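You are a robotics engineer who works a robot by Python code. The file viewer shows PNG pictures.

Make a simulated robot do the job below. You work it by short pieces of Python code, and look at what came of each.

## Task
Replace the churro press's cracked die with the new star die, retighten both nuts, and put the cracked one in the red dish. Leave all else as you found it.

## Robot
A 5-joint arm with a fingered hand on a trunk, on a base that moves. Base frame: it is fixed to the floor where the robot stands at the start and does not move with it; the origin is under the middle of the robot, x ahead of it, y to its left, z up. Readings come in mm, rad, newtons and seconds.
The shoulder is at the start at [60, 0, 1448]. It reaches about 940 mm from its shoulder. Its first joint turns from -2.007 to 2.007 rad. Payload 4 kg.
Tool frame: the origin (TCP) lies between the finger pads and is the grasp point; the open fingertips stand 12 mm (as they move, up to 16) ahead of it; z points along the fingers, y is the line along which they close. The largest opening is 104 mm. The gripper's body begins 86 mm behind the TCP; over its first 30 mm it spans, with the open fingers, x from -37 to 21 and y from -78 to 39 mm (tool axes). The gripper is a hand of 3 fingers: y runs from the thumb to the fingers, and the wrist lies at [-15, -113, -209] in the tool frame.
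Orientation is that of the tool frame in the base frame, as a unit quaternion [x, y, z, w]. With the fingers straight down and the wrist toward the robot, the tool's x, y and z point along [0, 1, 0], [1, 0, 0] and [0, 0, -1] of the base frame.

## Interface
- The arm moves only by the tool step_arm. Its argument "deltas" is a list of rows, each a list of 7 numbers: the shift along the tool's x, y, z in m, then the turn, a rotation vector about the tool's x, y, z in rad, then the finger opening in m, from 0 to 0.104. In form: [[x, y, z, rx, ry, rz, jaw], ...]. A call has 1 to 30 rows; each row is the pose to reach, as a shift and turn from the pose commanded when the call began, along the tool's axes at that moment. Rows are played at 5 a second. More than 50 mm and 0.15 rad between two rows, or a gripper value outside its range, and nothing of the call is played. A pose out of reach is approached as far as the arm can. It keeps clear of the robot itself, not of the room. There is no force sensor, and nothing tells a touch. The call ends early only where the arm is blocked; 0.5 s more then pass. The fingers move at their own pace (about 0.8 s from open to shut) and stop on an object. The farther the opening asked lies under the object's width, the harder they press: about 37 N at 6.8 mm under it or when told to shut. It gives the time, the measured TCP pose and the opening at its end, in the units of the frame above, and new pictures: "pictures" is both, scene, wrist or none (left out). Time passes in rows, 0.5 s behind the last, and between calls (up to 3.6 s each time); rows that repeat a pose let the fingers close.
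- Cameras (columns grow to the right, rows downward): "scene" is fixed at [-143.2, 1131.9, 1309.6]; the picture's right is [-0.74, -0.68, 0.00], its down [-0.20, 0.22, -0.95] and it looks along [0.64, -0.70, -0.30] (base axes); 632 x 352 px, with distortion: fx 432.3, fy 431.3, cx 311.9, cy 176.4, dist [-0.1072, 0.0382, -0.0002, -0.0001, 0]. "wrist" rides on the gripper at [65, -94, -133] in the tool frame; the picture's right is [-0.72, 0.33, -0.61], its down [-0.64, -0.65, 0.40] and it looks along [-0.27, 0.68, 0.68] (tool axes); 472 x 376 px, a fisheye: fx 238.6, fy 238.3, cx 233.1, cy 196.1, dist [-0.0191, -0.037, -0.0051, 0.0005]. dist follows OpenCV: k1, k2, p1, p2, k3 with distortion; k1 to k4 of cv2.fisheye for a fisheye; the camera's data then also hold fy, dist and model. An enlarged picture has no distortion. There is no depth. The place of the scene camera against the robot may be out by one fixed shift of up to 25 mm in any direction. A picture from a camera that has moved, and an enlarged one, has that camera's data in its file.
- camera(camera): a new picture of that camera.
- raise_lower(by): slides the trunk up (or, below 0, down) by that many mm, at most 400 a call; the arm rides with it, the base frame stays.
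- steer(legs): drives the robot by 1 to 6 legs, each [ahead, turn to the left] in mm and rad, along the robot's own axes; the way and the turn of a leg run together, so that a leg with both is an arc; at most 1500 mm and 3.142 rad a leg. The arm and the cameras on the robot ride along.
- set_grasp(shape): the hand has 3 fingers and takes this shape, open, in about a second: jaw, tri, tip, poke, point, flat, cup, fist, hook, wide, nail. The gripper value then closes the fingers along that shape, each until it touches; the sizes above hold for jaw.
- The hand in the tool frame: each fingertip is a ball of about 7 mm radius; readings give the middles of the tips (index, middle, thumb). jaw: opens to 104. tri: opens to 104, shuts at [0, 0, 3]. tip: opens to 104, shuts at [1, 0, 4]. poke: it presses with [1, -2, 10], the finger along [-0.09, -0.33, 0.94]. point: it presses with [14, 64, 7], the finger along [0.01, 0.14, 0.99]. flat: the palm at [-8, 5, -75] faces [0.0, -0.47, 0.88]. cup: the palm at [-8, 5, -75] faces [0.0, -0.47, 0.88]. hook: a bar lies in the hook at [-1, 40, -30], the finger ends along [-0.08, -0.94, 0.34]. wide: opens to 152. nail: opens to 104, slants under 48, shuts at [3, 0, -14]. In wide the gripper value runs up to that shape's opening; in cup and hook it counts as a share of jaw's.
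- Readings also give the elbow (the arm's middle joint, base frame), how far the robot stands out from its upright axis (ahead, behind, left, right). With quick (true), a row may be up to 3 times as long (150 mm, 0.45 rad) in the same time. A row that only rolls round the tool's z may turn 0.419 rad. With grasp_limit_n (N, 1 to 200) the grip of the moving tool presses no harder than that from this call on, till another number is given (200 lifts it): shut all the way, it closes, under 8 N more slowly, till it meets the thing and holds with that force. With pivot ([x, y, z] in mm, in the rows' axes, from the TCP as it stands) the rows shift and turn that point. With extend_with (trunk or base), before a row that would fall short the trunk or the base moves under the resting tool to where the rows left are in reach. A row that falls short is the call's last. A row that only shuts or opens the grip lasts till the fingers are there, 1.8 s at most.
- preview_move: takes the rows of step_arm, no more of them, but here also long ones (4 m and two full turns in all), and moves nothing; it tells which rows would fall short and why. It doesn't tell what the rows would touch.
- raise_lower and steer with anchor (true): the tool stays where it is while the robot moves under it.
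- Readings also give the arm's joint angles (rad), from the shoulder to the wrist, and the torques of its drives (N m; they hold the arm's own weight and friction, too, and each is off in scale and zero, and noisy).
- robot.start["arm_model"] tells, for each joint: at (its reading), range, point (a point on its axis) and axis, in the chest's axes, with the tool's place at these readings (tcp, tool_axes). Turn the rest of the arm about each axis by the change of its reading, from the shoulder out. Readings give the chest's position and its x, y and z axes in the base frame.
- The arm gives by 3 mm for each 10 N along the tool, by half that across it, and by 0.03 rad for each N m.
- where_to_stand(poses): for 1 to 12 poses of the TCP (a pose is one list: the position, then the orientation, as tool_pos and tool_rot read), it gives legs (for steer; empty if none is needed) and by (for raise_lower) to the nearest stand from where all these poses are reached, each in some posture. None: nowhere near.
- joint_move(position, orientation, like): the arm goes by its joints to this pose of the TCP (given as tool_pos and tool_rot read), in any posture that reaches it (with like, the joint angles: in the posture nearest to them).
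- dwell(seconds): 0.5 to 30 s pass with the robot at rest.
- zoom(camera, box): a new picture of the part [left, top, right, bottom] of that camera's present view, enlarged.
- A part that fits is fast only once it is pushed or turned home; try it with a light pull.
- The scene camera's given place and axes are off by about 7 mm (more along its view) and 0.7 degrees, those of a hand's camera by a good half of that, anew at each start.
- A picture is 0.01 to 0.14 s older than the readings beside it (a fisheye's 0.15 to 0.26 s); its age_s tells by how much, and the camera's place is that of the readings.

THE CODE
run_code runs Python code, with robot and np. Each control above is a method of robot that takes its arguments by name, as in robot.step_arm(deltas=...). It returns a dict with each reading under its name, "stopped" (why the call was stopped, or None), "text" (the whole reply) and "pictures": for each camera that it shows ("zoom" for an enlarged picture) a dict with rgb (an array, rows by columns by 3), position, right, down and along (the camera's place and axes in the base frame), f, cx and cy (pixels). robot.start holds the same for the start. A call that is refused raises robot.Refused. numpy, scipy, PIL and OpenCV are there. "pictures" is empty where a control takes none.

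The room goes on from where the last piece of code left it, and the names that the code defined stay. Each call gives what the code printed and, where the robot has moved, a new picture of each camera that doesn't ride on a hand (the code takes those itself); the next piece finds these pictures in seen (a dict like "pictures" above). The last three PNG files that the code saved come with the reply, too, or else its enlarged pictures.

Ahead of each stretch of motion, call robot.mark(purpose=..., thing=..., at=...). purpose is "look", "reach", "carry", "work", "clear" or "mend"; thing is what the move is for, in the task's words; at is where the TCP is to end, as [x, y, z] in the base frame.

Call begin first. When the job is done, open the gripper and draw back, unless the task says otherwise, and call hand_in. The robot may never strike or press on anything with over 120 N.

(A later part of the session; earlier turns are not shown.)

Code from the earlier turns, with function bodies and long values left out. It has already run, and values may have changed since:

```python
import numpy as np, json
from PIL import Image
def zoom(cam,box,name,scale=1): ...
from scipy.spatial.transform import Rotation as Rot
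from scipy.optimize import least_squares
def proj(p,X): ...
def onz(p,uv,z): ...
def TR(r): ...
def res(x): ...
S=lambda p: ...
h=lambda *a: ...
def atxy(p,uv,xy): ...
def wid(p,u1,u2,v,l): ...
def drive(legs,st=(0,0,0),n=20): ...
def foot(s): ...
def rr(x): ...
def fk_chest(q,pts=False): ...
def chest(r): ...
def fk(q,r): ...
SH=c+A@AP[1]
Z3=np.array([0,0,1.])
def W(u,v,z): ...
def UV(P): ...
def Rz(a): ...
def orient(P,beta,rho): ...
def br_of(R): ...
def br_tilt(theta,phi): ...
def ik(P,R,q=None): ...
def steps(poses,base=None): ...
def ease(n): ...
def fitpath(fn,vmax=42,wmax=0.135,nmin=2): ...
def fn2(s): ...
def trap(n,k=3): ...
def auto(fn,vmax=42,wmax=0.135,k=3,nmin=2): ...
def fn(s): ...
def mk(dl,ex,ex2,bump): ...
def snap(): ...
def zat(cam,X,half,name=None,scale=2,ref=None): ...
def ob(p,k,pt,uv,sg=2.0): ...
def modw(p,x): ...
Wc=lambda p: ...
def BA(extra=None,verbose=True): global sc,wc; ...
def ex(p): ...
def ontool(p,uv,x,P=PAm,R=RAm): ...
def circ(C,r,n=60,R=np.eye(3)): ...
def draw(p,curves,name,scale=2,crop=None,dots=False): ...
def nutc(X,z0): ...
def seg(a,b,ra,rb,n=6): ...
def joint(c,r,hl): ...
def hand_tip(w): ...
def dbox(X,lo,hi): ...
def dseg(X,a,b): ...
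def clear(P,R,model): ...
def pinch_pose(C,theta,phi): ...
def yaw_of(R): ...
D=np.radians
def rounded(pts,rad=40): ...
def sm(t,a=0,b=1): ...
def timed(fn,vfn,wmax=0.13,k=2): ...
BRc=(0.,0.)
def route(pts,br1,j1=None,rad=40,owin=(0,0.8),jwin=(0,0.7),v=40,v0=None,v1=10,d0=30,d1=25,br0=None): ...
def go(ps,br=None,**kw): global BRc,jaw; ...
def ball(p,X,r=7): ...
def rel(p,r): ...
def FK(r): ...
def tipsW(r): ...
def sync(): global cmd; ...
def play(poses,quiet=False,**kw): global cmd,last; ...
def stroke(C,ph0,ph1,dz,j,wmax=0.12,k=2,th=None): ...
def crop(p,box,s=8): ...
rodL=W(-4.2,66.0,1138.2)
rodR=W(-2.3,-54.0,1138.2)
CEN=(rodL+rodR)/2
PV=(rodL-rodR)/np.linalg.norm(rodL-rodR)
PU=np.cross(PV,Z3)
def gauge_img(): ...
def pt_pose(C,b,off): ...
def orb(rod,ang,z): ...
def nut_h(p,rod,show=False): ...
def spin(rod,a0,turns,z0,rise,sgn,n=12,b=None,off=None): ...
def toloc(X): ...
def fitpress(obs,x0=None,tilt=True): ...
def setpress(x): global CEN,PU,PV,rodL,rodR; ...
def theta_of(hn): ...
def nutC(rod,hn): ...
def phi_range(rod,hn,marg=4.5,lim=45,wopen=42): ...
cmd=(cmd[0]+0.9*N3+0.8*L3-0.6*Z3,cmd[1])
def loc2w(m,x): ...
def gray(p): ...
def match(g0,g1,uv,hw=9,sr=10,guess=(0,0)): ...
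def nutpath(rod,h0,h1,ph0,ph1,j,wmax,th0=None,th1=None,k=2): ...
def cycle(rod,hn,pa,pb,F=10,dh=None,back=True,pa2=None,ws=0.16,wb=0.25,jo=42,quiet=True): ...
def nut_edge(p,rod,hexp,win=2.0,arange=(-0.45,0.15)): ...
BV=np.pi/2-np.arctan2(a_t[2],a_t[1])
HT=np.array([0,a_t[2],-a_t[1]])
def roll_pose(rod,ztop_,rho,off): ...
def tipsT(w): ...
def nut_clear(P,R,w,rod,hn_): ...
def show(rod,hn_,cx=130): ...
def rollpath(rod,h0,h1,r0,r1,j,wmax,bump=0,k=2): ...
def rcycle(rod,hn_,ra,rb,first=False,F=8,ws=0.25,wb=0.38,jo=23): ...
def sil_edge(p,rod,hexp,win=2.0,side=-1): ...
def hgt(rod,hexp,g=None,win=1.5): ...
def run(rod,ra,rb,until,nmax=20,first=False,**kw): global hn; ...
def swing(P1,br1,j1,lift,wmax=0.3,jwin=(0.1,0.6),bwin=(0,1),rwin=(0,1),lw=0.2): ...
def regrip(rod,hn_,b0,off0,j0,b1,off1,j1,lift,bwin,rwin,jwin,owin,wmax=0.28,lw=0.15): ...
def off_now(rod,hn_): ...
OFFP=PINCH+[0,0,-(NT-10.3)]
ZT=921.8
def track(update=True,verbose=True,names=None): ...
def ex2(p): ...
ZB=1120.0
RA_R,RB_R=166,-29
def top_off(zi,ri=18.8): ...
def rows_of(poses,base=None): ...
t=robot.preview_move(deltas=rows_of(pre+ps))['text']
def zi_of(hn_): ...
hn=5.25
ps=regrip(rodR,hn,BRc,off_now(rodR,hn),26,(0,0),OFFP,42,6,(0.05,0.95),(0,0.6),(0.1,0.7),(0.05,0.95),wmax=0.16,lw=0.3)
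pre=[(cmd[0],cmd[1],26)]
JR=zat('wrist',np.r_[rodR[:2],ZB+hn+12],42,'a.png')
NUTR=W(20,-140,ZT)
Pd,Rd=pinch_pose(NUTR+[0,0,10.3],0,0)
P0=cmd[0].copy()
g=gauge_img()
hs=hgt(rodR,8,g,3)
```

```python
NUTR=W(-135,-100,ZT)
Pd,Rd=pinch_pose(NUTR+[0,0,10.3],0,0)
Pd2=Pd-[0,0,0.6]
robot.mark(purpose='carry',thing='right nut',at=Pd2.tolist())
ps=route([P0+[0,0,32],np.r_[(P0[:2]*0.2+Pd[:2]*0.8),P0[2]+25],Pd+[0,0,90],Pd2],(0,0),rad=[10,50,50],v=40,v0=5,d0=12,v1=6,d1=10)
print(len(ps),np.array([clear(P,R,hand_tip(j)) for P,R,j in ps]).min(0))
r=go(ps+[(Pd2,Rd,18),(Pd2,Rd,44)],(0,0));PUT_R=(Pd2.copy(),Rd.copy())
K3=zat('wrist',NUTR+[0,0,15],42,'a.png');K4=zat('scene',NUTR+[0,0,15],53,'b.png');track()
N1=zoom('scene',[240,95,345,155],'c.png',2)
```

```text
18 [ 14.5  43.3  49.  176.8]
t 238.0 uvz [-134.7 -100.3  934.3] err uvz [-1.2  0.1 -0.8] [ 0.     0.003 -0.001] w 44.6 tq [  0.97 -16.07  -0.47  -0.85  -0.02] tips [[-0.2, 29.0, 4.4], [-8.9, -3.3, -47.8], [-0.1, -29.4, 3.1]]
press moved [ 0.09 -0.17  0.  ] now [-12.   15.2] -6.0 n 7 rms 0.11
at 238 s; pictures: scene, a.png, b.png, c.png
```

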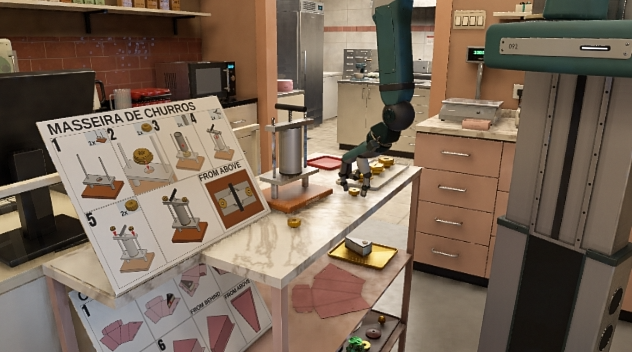

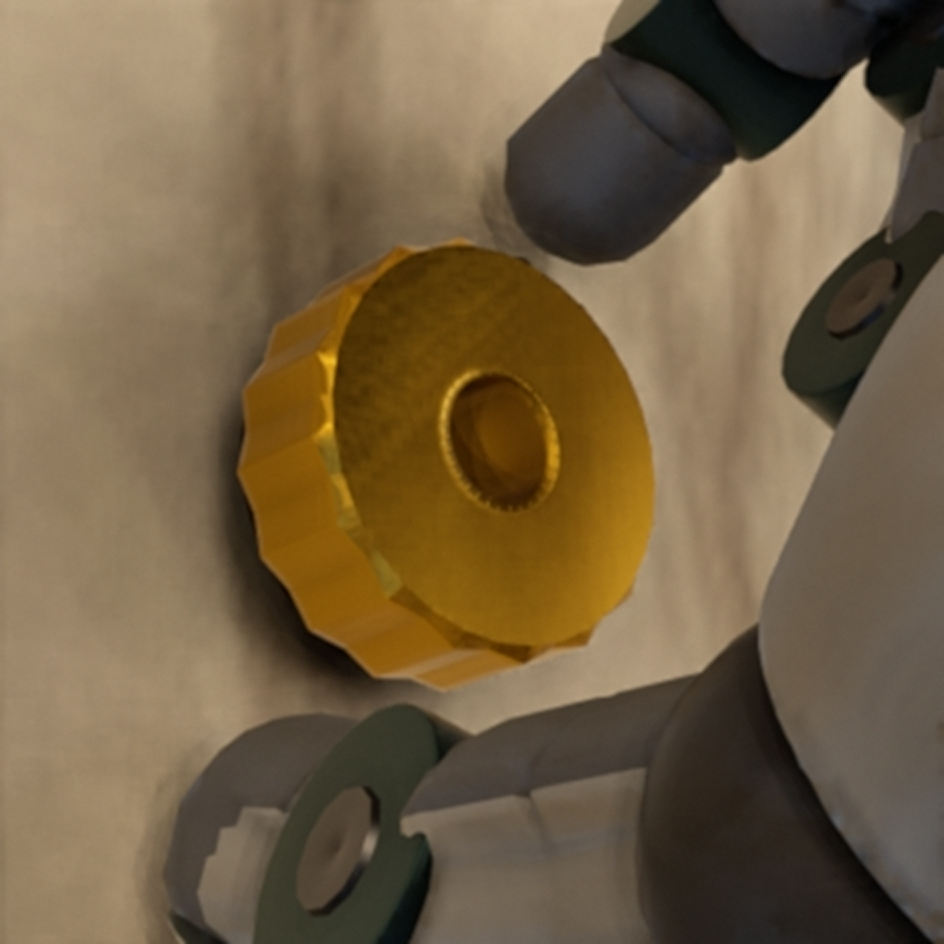

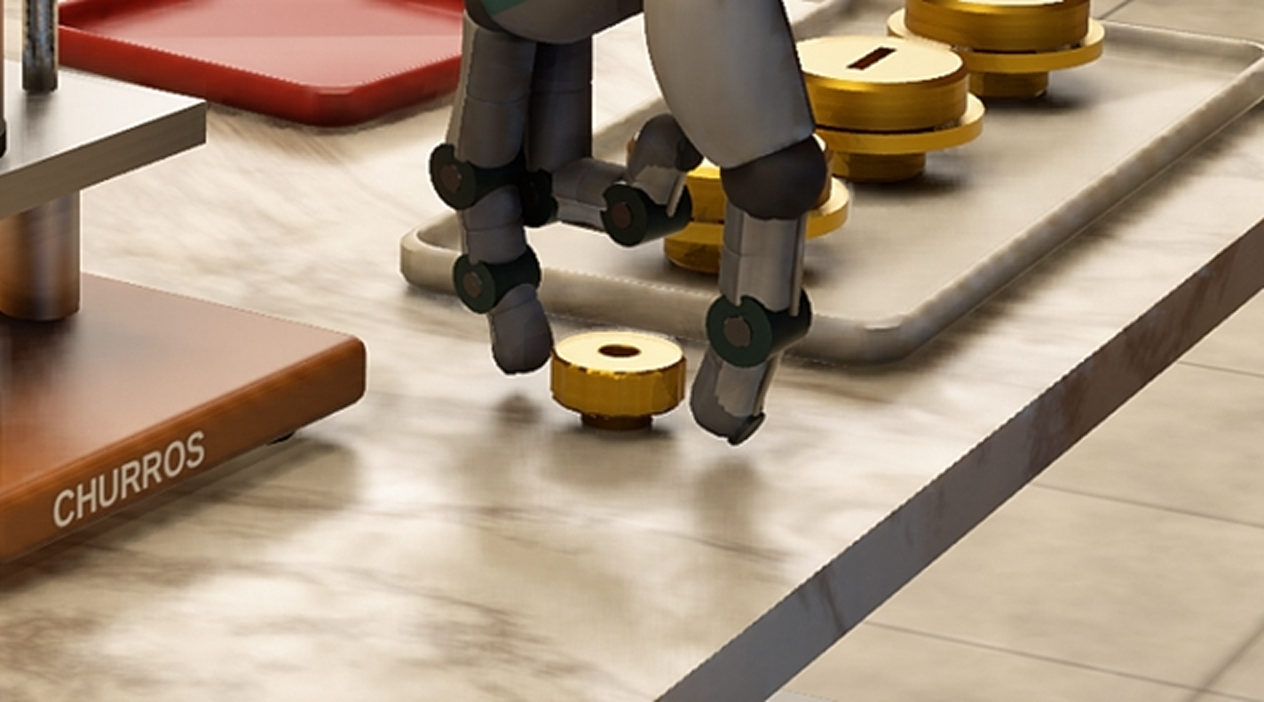

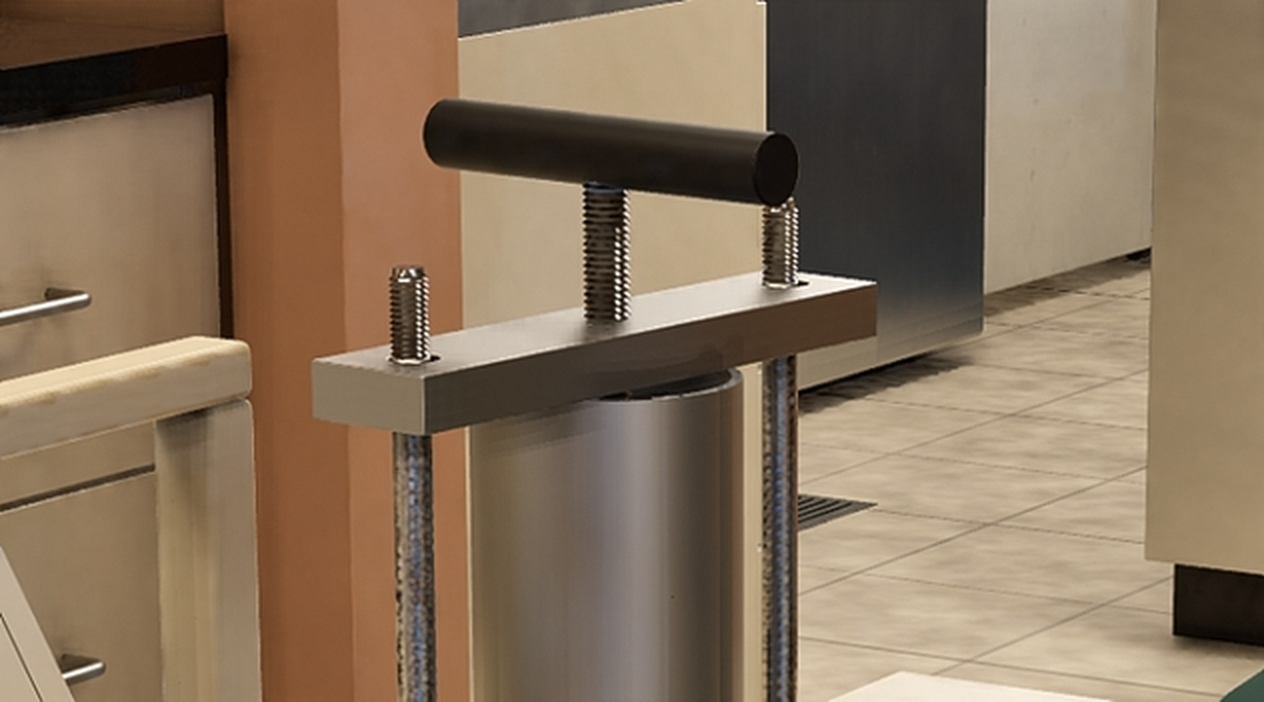

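```python
hc=atxy(S(N1),h(606,149),CEN);print('handle',UV(hc),UV(atxy(S(N1),h(606,318),CEN)))
ZH=hc[2]
print('ends',UV(onz(S(N1),h(777,168),ZH)),UV(onz(S(N1),h(441,132),ZH)))
def yaw_pose(C,off,ydir,beta=None):
    """roll axis plumb; tool point off at C; closing line (thumb->fingers) heading along ydir"""
    tgt=np.arctan2(ydir[1],ydir[0]);ro=-(tgt-np.arctan2(*(np.array(C)-SH)[1::-1]))
    for i in range(8):
        P,R=pt_pose(C,(BV,ro),off);y=R@HT;e=(tgt-np.arctan2(y[1],y[0])+np.pi)%(2*np.pi)-np.pi;ro-=e
    P,R=pt_pose(C,(BV,ro),off);return P,R,(BV,ro)
OFFH=np.array([-2.2,-0.5,2.7])
HC=np.r_[CEN[:2],ZH]
Pg,Rg,bH=yaw_pose(HC,OFFH,PV);print(UV(Pg),np.degrees(bH),ik(Pg,Rg,[1.1,1,0,1.4,0,0.7,-1.5]))
Ph,Rh,bh=yaw_pose(HC+[0,0,72]+PV*22,OFFH,PV)
ps=route([cmd[0]+[0,0,80],W(-150,-30,1200),Ph],bh,60,rad=[45,90],owin=(0.2,1.0),jwin=(0.3,1),v=45,v0=12,d0=15,v1=20,d1=8)
print(len(ps),np.array([clear(P,R,hand_tip(j)) for P,R,j in ps]).min(0))
t=robot.preview_move(deltas=rows_of(ps))['text'];print(t)
if t.startswith('every'):
    robot.mark(purpose='reach',thing='crossbar with plunger',at=Pg.tolist())
    r=go(ps,bh);r=robot.set_grasp(shape='jaw');last=r;jaw=104;print(r['fingertips'],r['width'])
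    O1=zat('wrist',HC-[0,0,20],75,'a.png');O2=zat('scene',HC+[0,0,35],80,'b.png');rO=r
```

```text
handle [ -12.537   14.855 1155.04 ] [ -12.201   15.081 1119.94 ]
ends [ -57.267   19.819 1155.04 ] [  31.64    11.547 1155.04 ]
[ -13.971   17.463 1156.895] [ 37.002 -78.758] (array([ 1.044,  0.937,  0.   ,  1.424,  0.   ,  0.78 , -1.375]), np.float64(0.016026197134490362))
21 [ 53.4  27.8  52.7 116.1]
every row is in reach
fingertips at the last pose, as now bent (base frame): [[596.0, 457.0, 1208.0], [604.0, 463.0, 1270.0], [601.0, 411.0, 1244.0]]
t 242.6 uvz [ -12.3   37.7 1228.1] err uvz [-0.6 -1.6 -0.8] [-0.     0.001 -0.003] w 58.7 tq [  1.   -18.71  -5.71  -0.03  -0.03] tips [[-0.1, 36.7, 4.3], [-8.9, -3.2, -47.5], [-0.5, -38.0, 2.4]]
[[6.4, 59.1, 3.8], [-11.7, 52.3, 4.7], [0.4, -58.5, 2.4]] 96.9
at 244 s; pictures: scene, a.png, b.png
```

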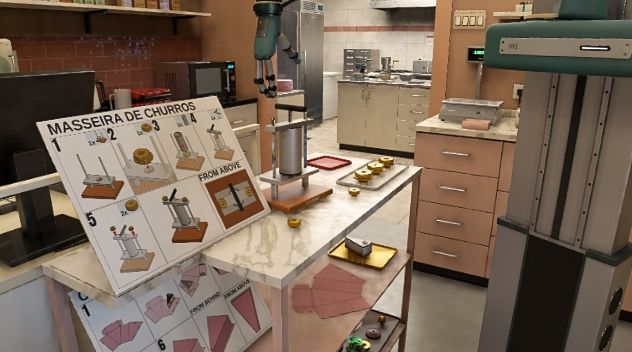

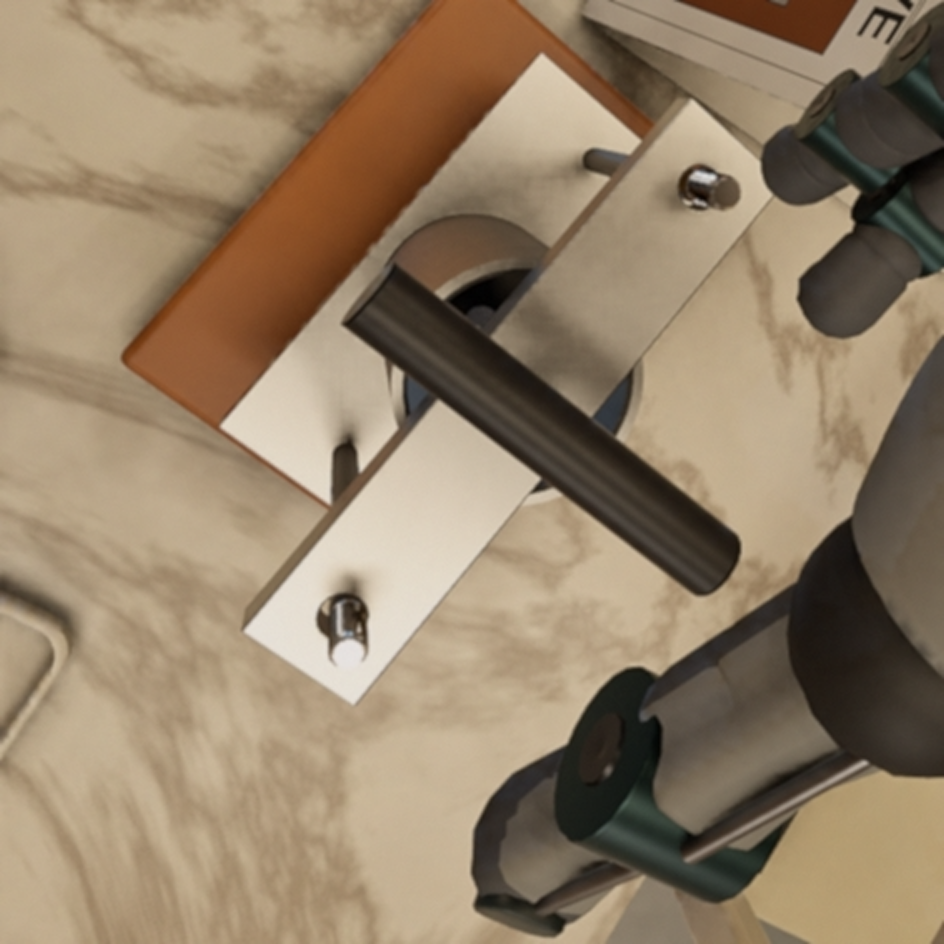

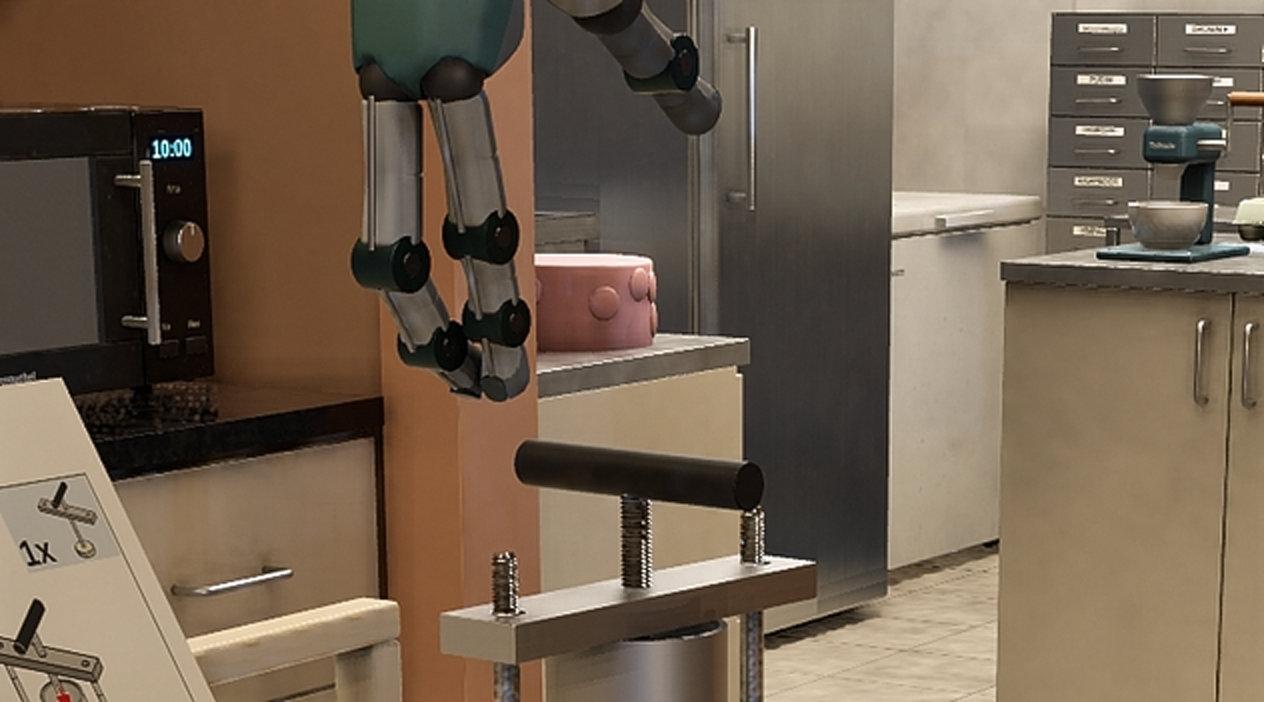

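```python
O1=zat('wrist',HC-[0,0,25],68,'a.png')
print(O1['position'])
def hline(c,d,hl,n=30): return np.array([c+d*t for t in np.linspace(-hl,hl,n)])
draw(Wc(O1),[np.vstack([circ(rodL,3,16),circ(rodR,3,16)]),np.vstack([hline(HC+PV*7.5,PU,45),hline(HC-PV*7.5,PU,45)]),np.vstack([hline(np.r_[CEN[:2],ZB]+PU*s_*14.7,PV,73.5) for s_ in (-1,1)]),circ(np.r_[CEN[:2],1108.3],29)],'b.png')
```

```text
[ 531.3  432.7 1390.6]
at 244 s; pictures: a.png, b.png
```

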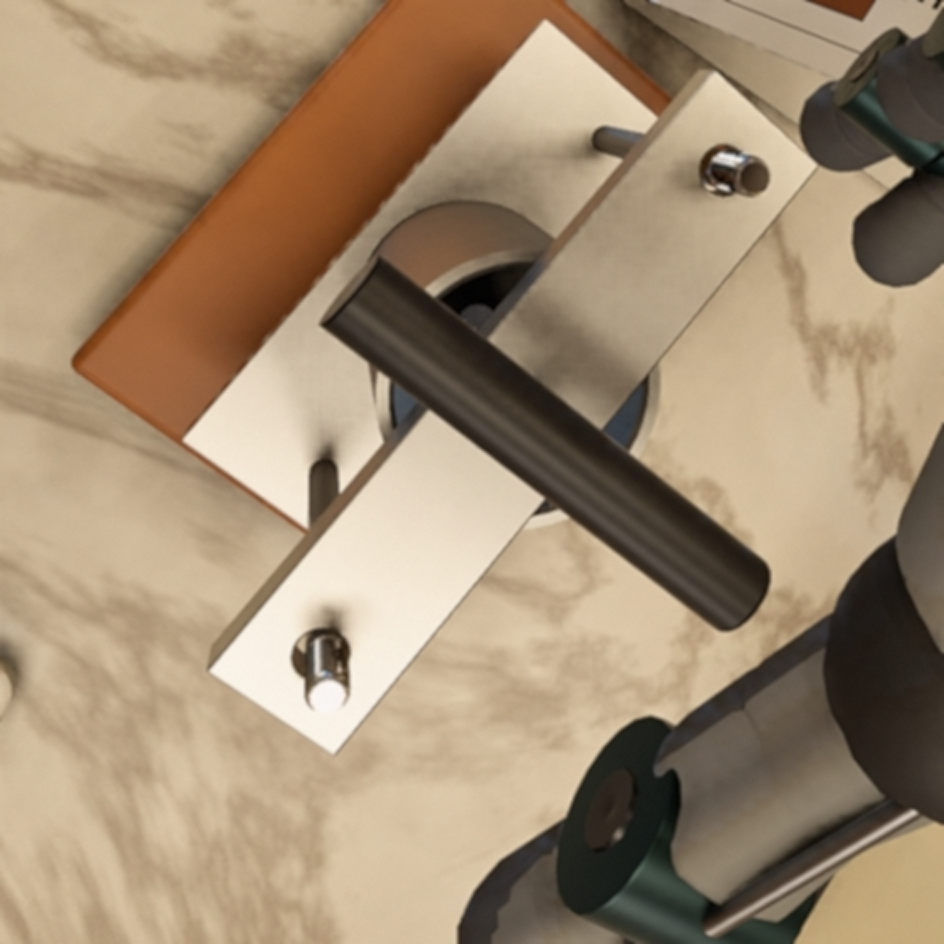

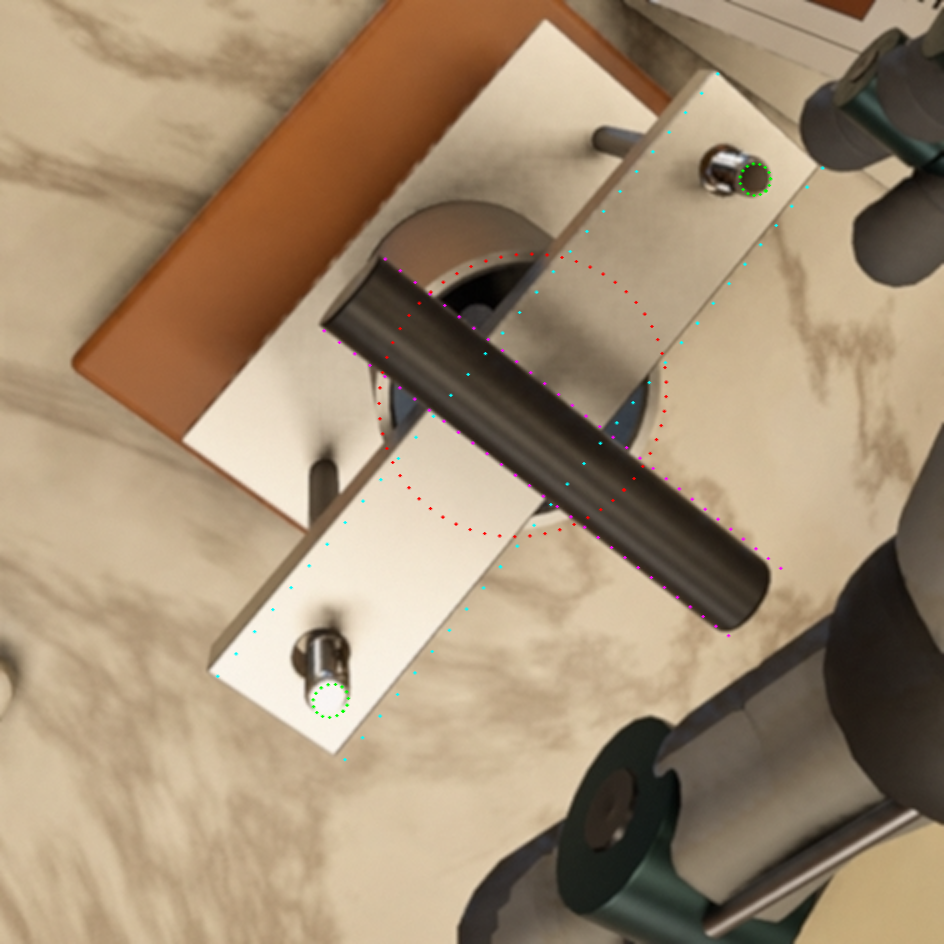

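```python
for nm,uv in [('rodL2',(752,177)),('rodR2',(328,695)),('plLF2',(546,18)),('plRF2',(183,440)),('footL2',(605,140)),('footR2',(323,472))]: ob(O1,'W',nm,uv,2.5)
HC=np.r_[CEN[:2],ZH]-PU*0.9+PV*0.2
Pg,Rg,bH=yaw_pose(HC,OFFH,PV)
ps=route([Pg-Rg[:,2]*32,Pg],bH,34,rad=18,jwin=(0,0.45),v=18,v1=6,d1=10)
print([(UV(p[0]).round().tolist(),round(p[2])) for p in ps])
robot.mark(purpose='reach',thing='crossbar with plunger',at=Pg.tolist())
r=go(ps+[(Pg,Rg,34),(Pg,Rg,0)],bH,grasp_limit_n=25)
Q1=zat('wrist',HC-[0,0,15],75,'a.png');Q2=zoom('scene',[240,80,345,140],'b.png',2);track()
GRIP_H=dict(P=Pg.copy(),R=Rg.copy(),b=bH)
```

```text
[([-12.0, 39.0, 1221.0], 94), ([-12.0, 38.0, 1205.0], 49), ([-13.0, 36.0, 1189.0], 34), ([-13.0, 31.0, 1176.0], 34), ([-14.0, 26.0, 1168.0], 34), ([-14.0, 23.0, 1163.0], 34), ([-15.0, 19.0, 1159.0], 34), ([-15.0, 18.0, 1157.0], 34)]
t 247.1 uvz [ -14.6   17.1 1156.1] err uvz [ 0.3 -0.6 -0.8] [ 0.001 -0.003 -0.001] w 9.8 tq [  1.11 -18.76  -3.98   1.1    0.  ] tips [[10.1, 10.4, 3.8], [-10.6, 11.4, 4.5], [2.2, -12.1, 2.7]]
press moved [-0.06  0.09  0.01] now [-12.1  15.3] -5.99 n 7 rms 0.12
at 247 s; pictures: scene, a.png, b.png
```

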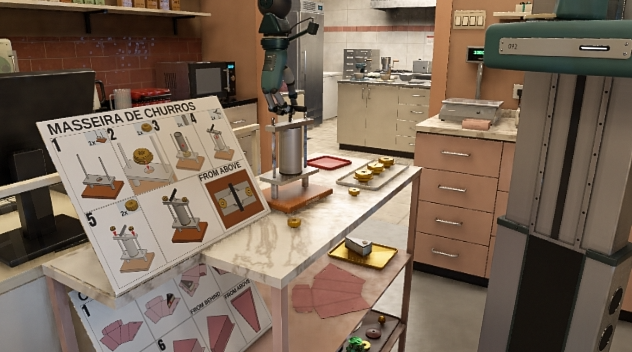

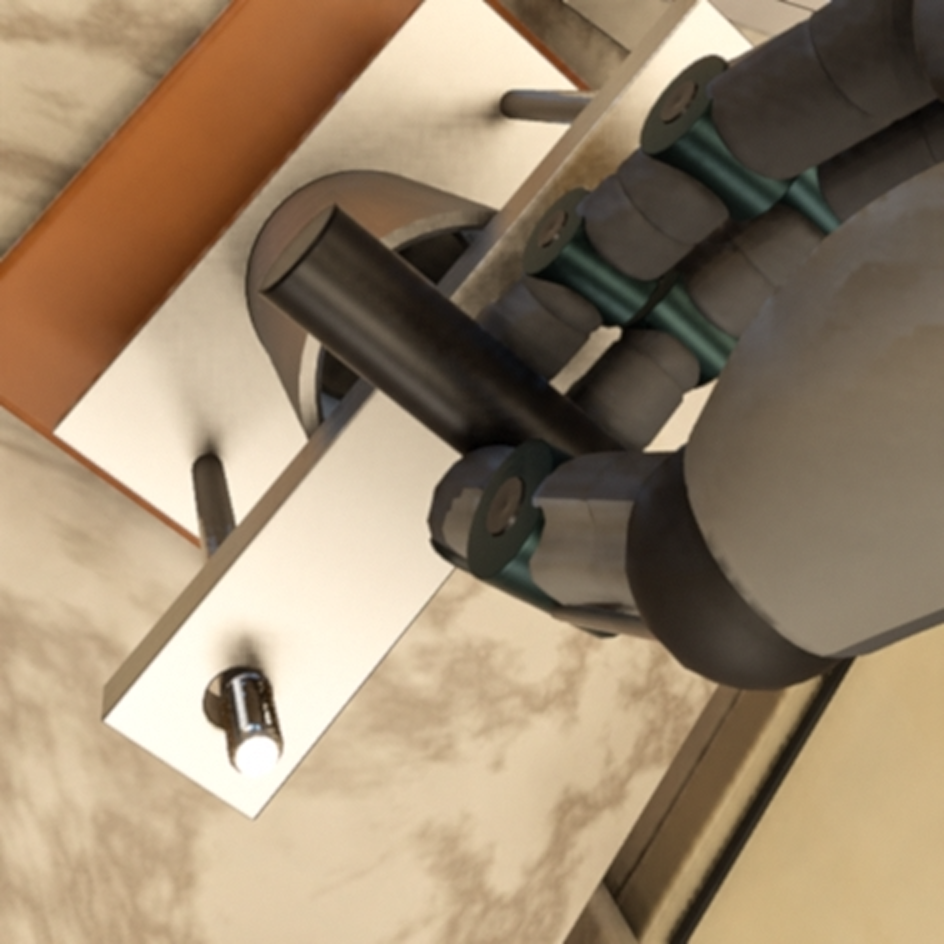

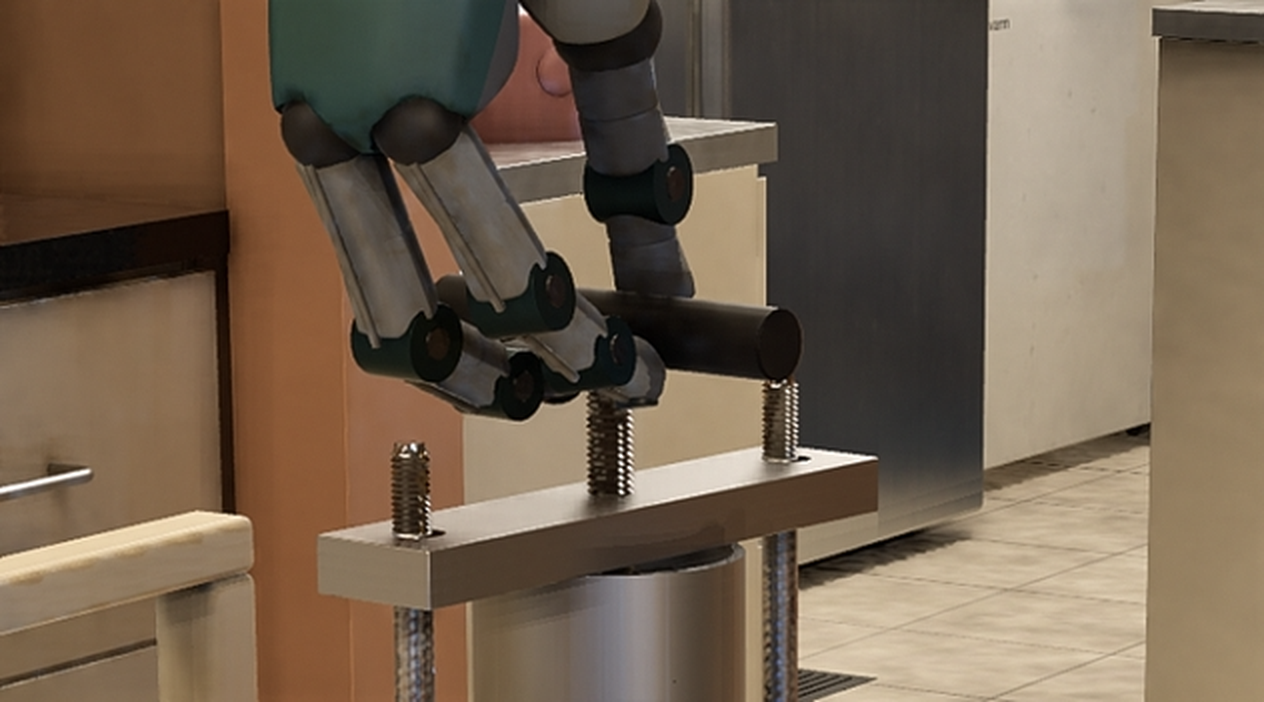

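```python
P0=cmd[0].copy()+PU*0.7
def straight(P1,R=None,v=8,j=None,k=2):
    P0=cmd[0].copy();R=cmd[1] if R is None else R;j=jaw if j is None else j
    return auto(lambda t:(P0+(P1-P0)*t,R,j),v,0.13,k)
robot.mark(purpose='carry',thing='crossbar with plunger',at=W(-150,112,1075).tolist())
r=go([(P0+[0,0,1.5],cmd[1],0)]+[(P0+[0,0,z],cmd[1],0) for z in (5,11,18,26,34,41,45)])
track();Q3=zoom('scene',[215,80,375,215],'b.png',2);Q4=zat('wrist',HC+[0,0,20],75,'a.png')
```

```text
t 249.1 uvz [ -14.5   17.1 1202.6] err uvz [-0.3 -0.5  0.7] [ 0.001 -0.002  0.001] w 8.8 tq [  1.01 -20.8   -6.83   0.41  -0.07] tips [[8.9, 11.2, 4.8], [-10.3, 11.5, 3.9], [3.4, -13.2, 3.2]]
press moved [ 0.03 -0.05 -0.01] now [-12.   15.3] -6.0 n 7 rms 0.13
at 249 s; pictures: scene, b.png, a.png
```

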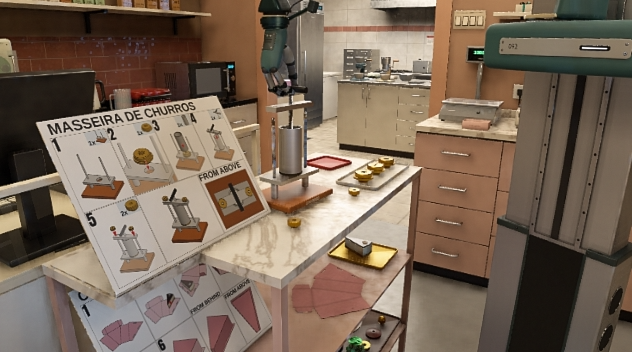

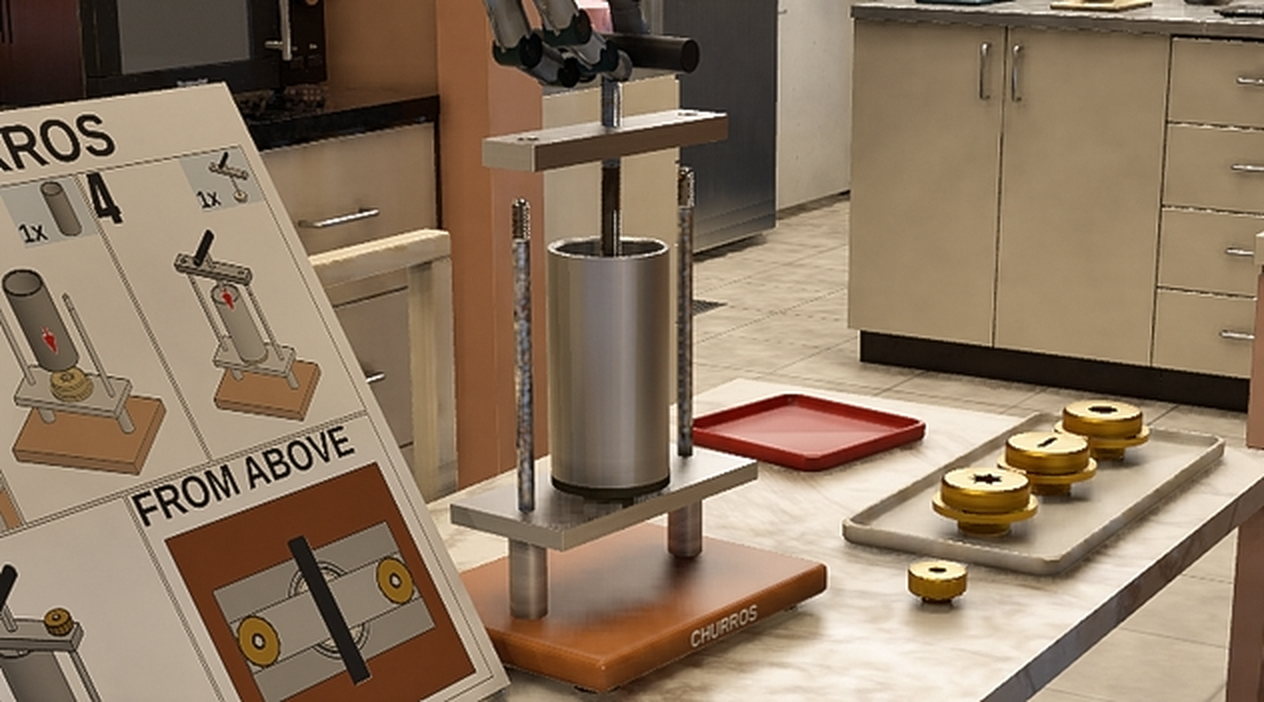

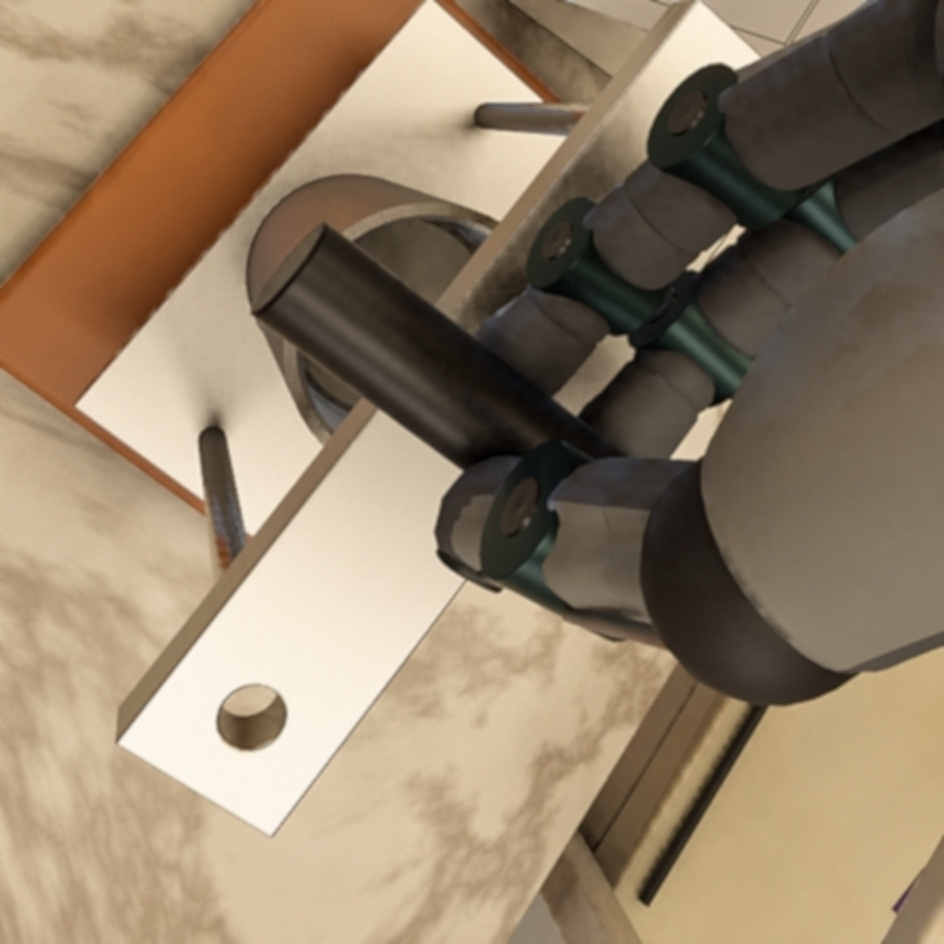

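```python
r=go(straight(P0+[0,0,122],v=14))
track();Q5=zoom('scene',[200,45,390,150],'b.png',2);Q6=zat('wrist',HC+[0,0,95],75,'a.png');rQ=r
```

```text
t 250.9 uvz [ -15.7   16.8 1278.6] err uvz [-1.6 -0.9 -0.3] [-0.     0.002  0.001] w 9.1 tq [  0.46 -19.99  -8.26   0.03  -0.06] tips [[8.2, 10.6, 3.5], [-10.6, 12.8, 3.0], [1.4, -12.5, 2.5]]
press moved [-0.01  0.02  0.01] now [-12.   15.3] -5.99 n 7 rms 0.11
at 251 s; pictures: scene, b.png, a.png
```

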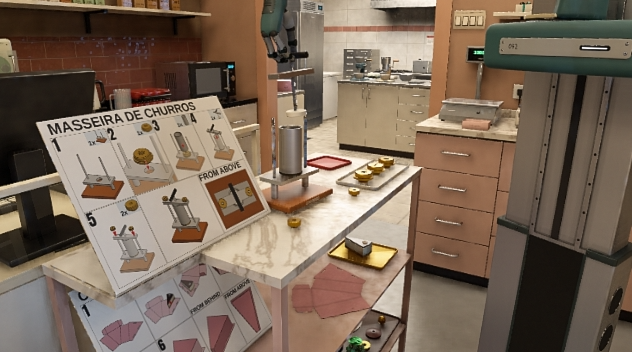

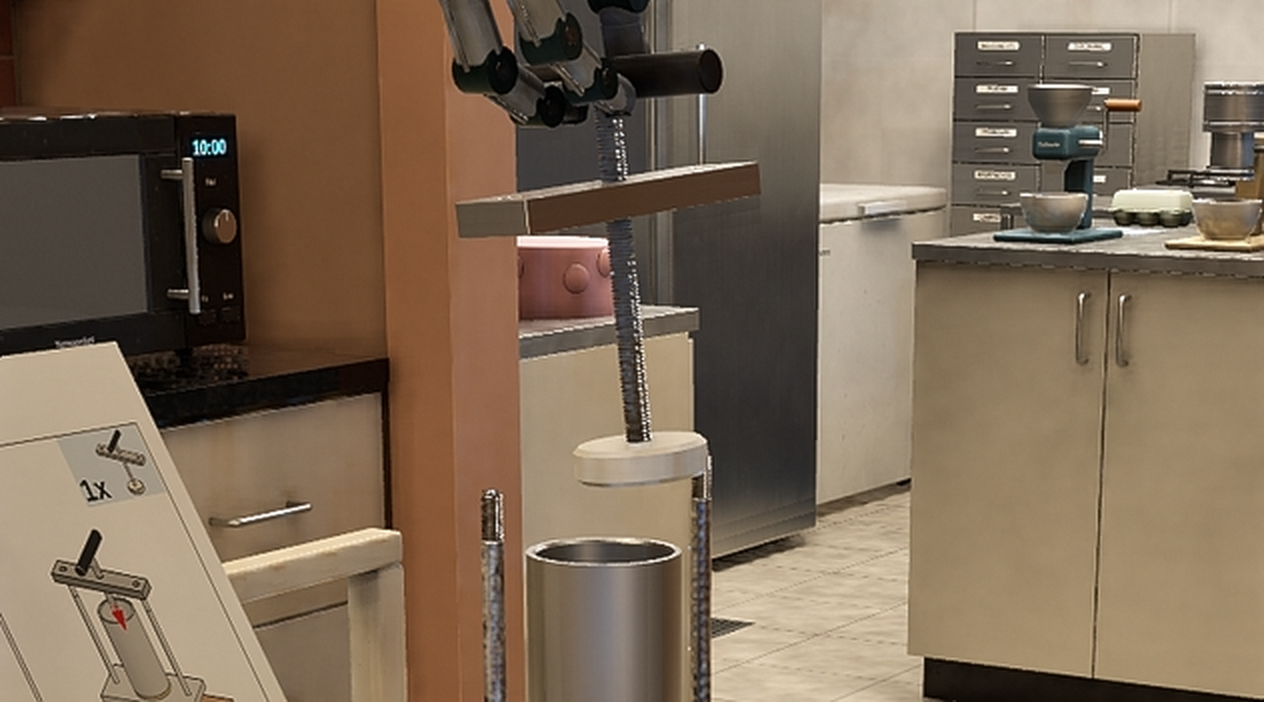

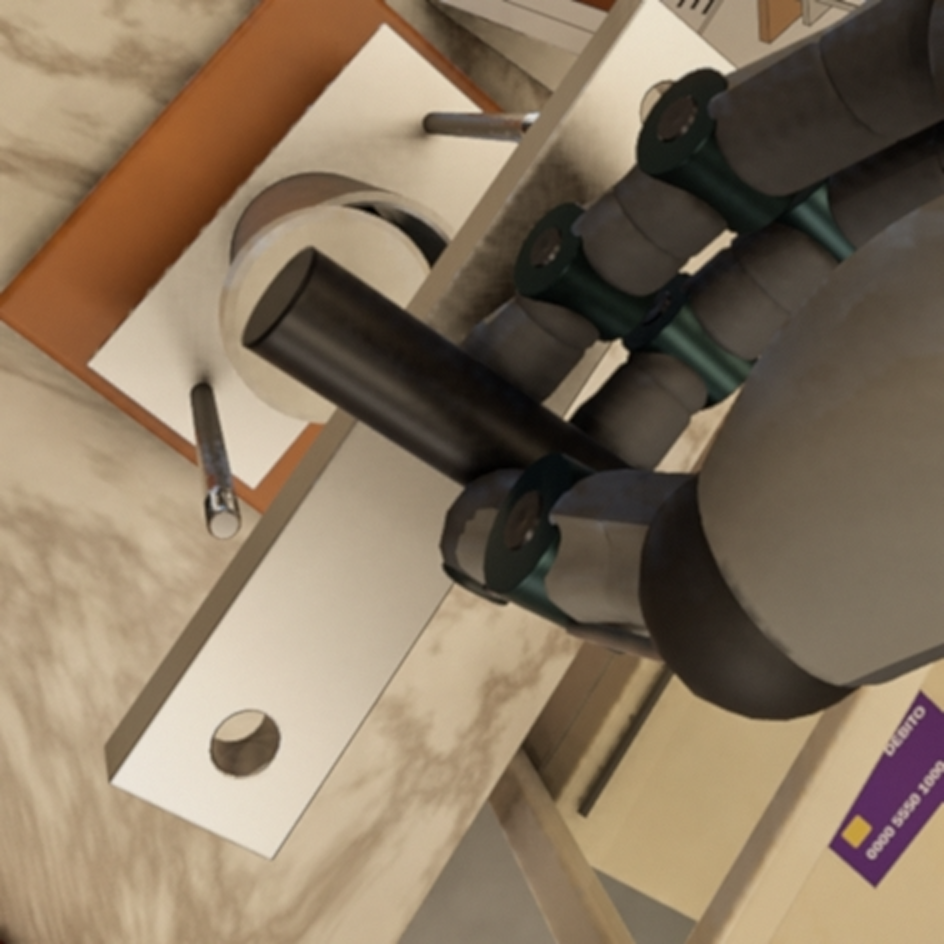

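```python
Q7=zoom('scene',[240,45,345,104],'a.png',2);Q8=zoom('scene',[240,85,345,144],'b.png',2);Q9=zat('wrist',HC+[0,0,95],75,'c.png')
```

```text
at 251 s; pictures: a.png, b.png, c.png
```

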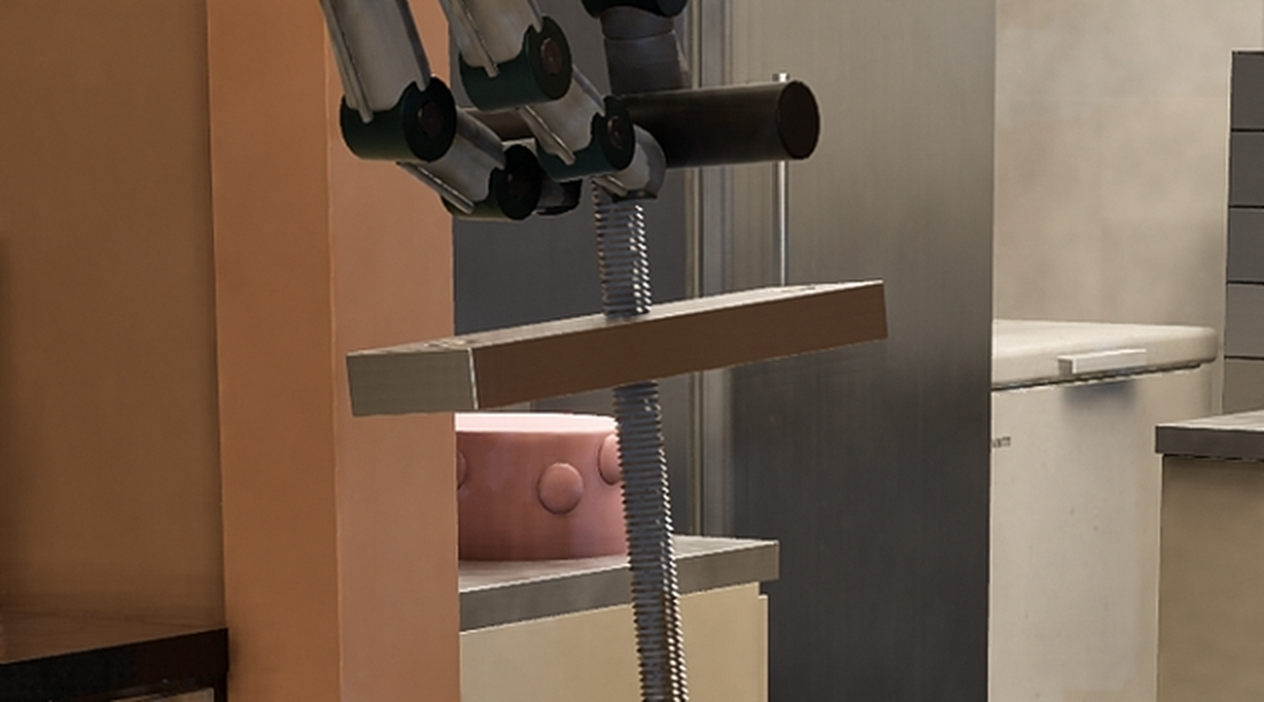

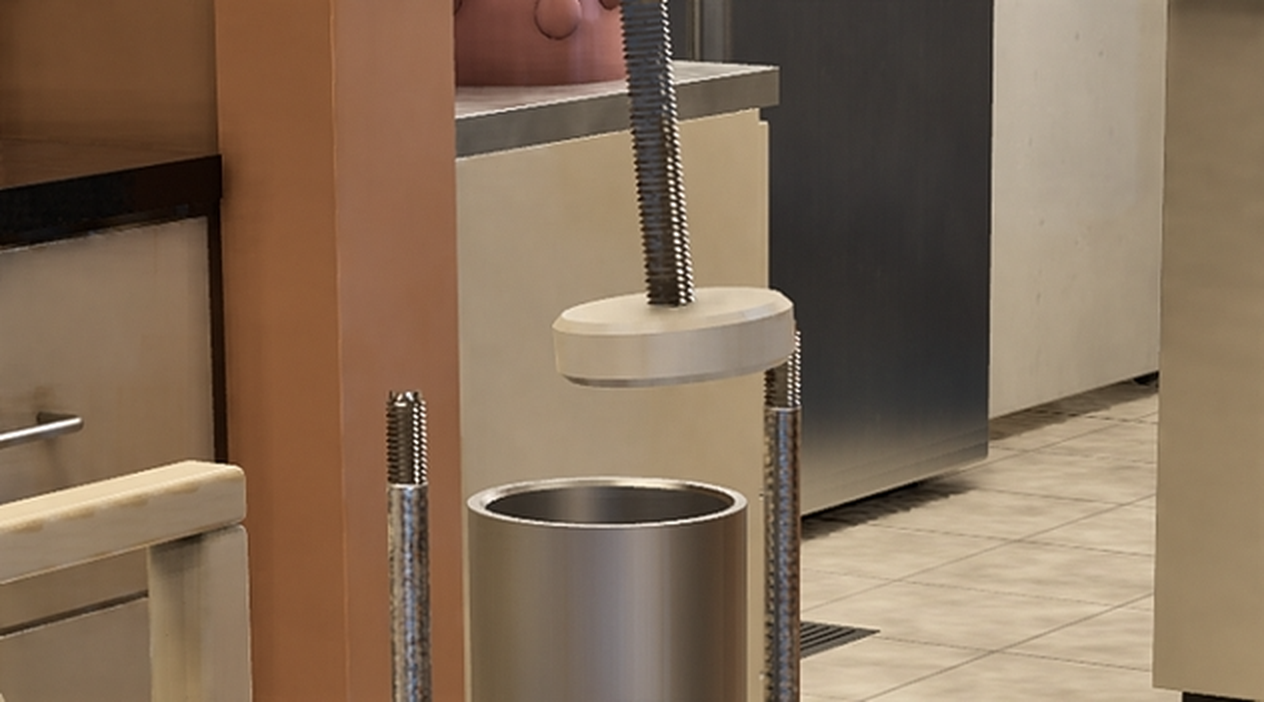

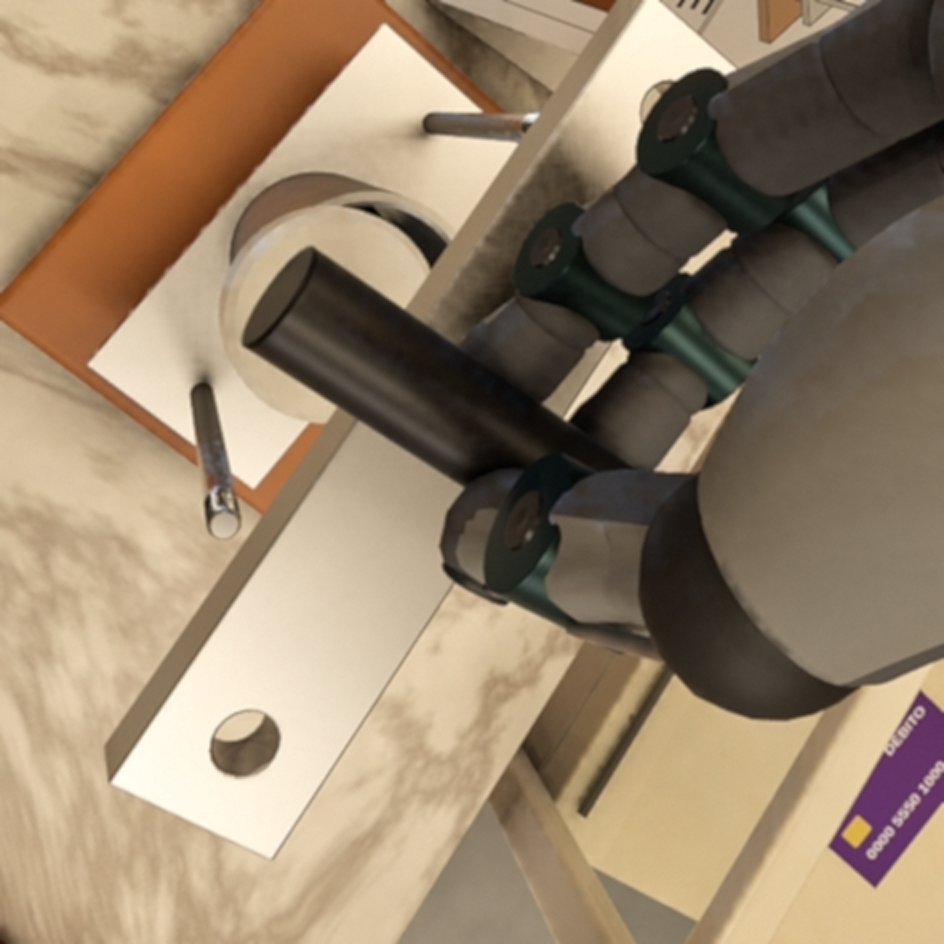

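```python
for nm,uv in [('RF',(208,669)),('RB',(334,753)),('LF',(712,70)),('LB',(817,166)),('holeR',(321,656))]: print(nm,toloc(onz(Wc(O1),h(*uv),ZB)).round(1))
HB=ZB-ZH
AS={'LF':[-14.8,73.8,HB],'LB':[14.8,73.8,HB],'RF':[-14.8,-73.8,HB],'RB':[14.8,-73.8,HB],'holeR':[0,-60,HB],'holeL':[0,60,HB],'hN':[-44.6,0,0],'hF':[44.6,0,0],'sp':[0,0,HB]}
for k in ('LF','LB','RF','RB'): AS[k+'b']=[AS[k][0],AS[k][1],HB-11.8]
AS['pist']=[0,0,-130.]
AS={k:np.array(v,float) for k,v in AS.items()}
def fitbody(M,obs,P0,R0,free=None,prior=None):
    def f(x):
        R=Rot.from_rotvec(x[3:6]).as_matrix()@R0;e=[]
        for p,nm,uv,sg in obs:
            m=M[nm].copy()
            if free and nm==free: m[2]+=x[6]
            e+=list((proj(p,P0+x[:3]+R@m)[0]*2-uv)/sg)
        e.append(x[6]*1e-3)
        if prior: e+=list(x[:3]/prior[0])+list(x[3:6]/prior[1])
        return np.array(e)
    s=least_squares(f,np.zeros(7)+1e-4,x_scale=[1,1,1,.01,.01,.01,1]);x=s.x
    R=Rot.from_rotvec(x[3:6]).as_matrix()@R0;P=P0+x[:3]
    print('loc',toloc(P).round(1),'tilt of axis (u,v) deg',np.degrees([R[:,2]@PU,R[:,2]@PV]).round(2),'yaw',np.degrees(np.arctan2(R[:,0]@PV,R[:,0]@PU)).round(2),'free',x[6].round(1),'rms',np.sqrt((s.fun**2).mean()).round(2))
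    return P,R,x[6]
RP=np.c_[PU,PV,Z3]
oS=[(S(Q7),n,uv,2) for n,uv in [('LF',(471,348)),('LB',(346,354)),('LFb',(477,409)),('LBb',(352,416)),('RF',(882,281)),('RFb',(888,337)),('hN',(799,120))]]+[(S(Q8),'pist',(671,302),2)]
oW=[(Wc(Q9),n,uv,4) for n,uv in [('RF',(112,781)),('RB',(272,858)),('RFb',(106,748)),('holeR',(245,743)),('hN',(279,298)),('LF',(661,1))]]
Pa,Ra,dz=fitbody(AS,oS+oW,HC+[0,0,122],RP,'pist');AS['pist'][2]+=dz;print(AS['pist'])
fitbody(AS,oS,Pa,Ra);fitbody(AS,oW,Pa,Ra)
X=Pa+Ra@AS['pist']
draw(S(Q8),[circ(X-Ra[:,2]*2,24.6,40,Ra),circ(X-Ra[:,2]*10,24.6,40,Ra),circ(X-Ra[:,2]*12,22.6,40,Ra),np.vstack([circ(np.r_[CEN[:2],1108.3],29),circ(np.r_[CEN[:2],1108.3],25)])],'a.png',4,(700,400,1800,1200))
```

```text
RF [ -16.8  -73.5 1120. ]
RB [  12.4  -73.7 1120. ]
LF [ -15.9   73.2 1120. ]
LB [  13.7   73.  1120. ]
holeR [  -1.7  -60.4 1120. ]
loc [  -1.9   -1.6 1275.6] tilt of axis (u,v) deg [4.38 2.81] yaw 4.85 free 2.8 rms 0.96
[   0.       0.    -127.246]
loc [  -2.7   -0.9 1275.8] tilt of axis (u,v) deg [4.11 2.91] yaw 5.06 free 0.0 rms 0.36
loc [  -1.2   -2.2 1275.8] tilt of axis (u,v) deg [3.64 1.87] yaw 4.06 free 0.0 rms 0.48
at 251 s; pictures: a.png
```

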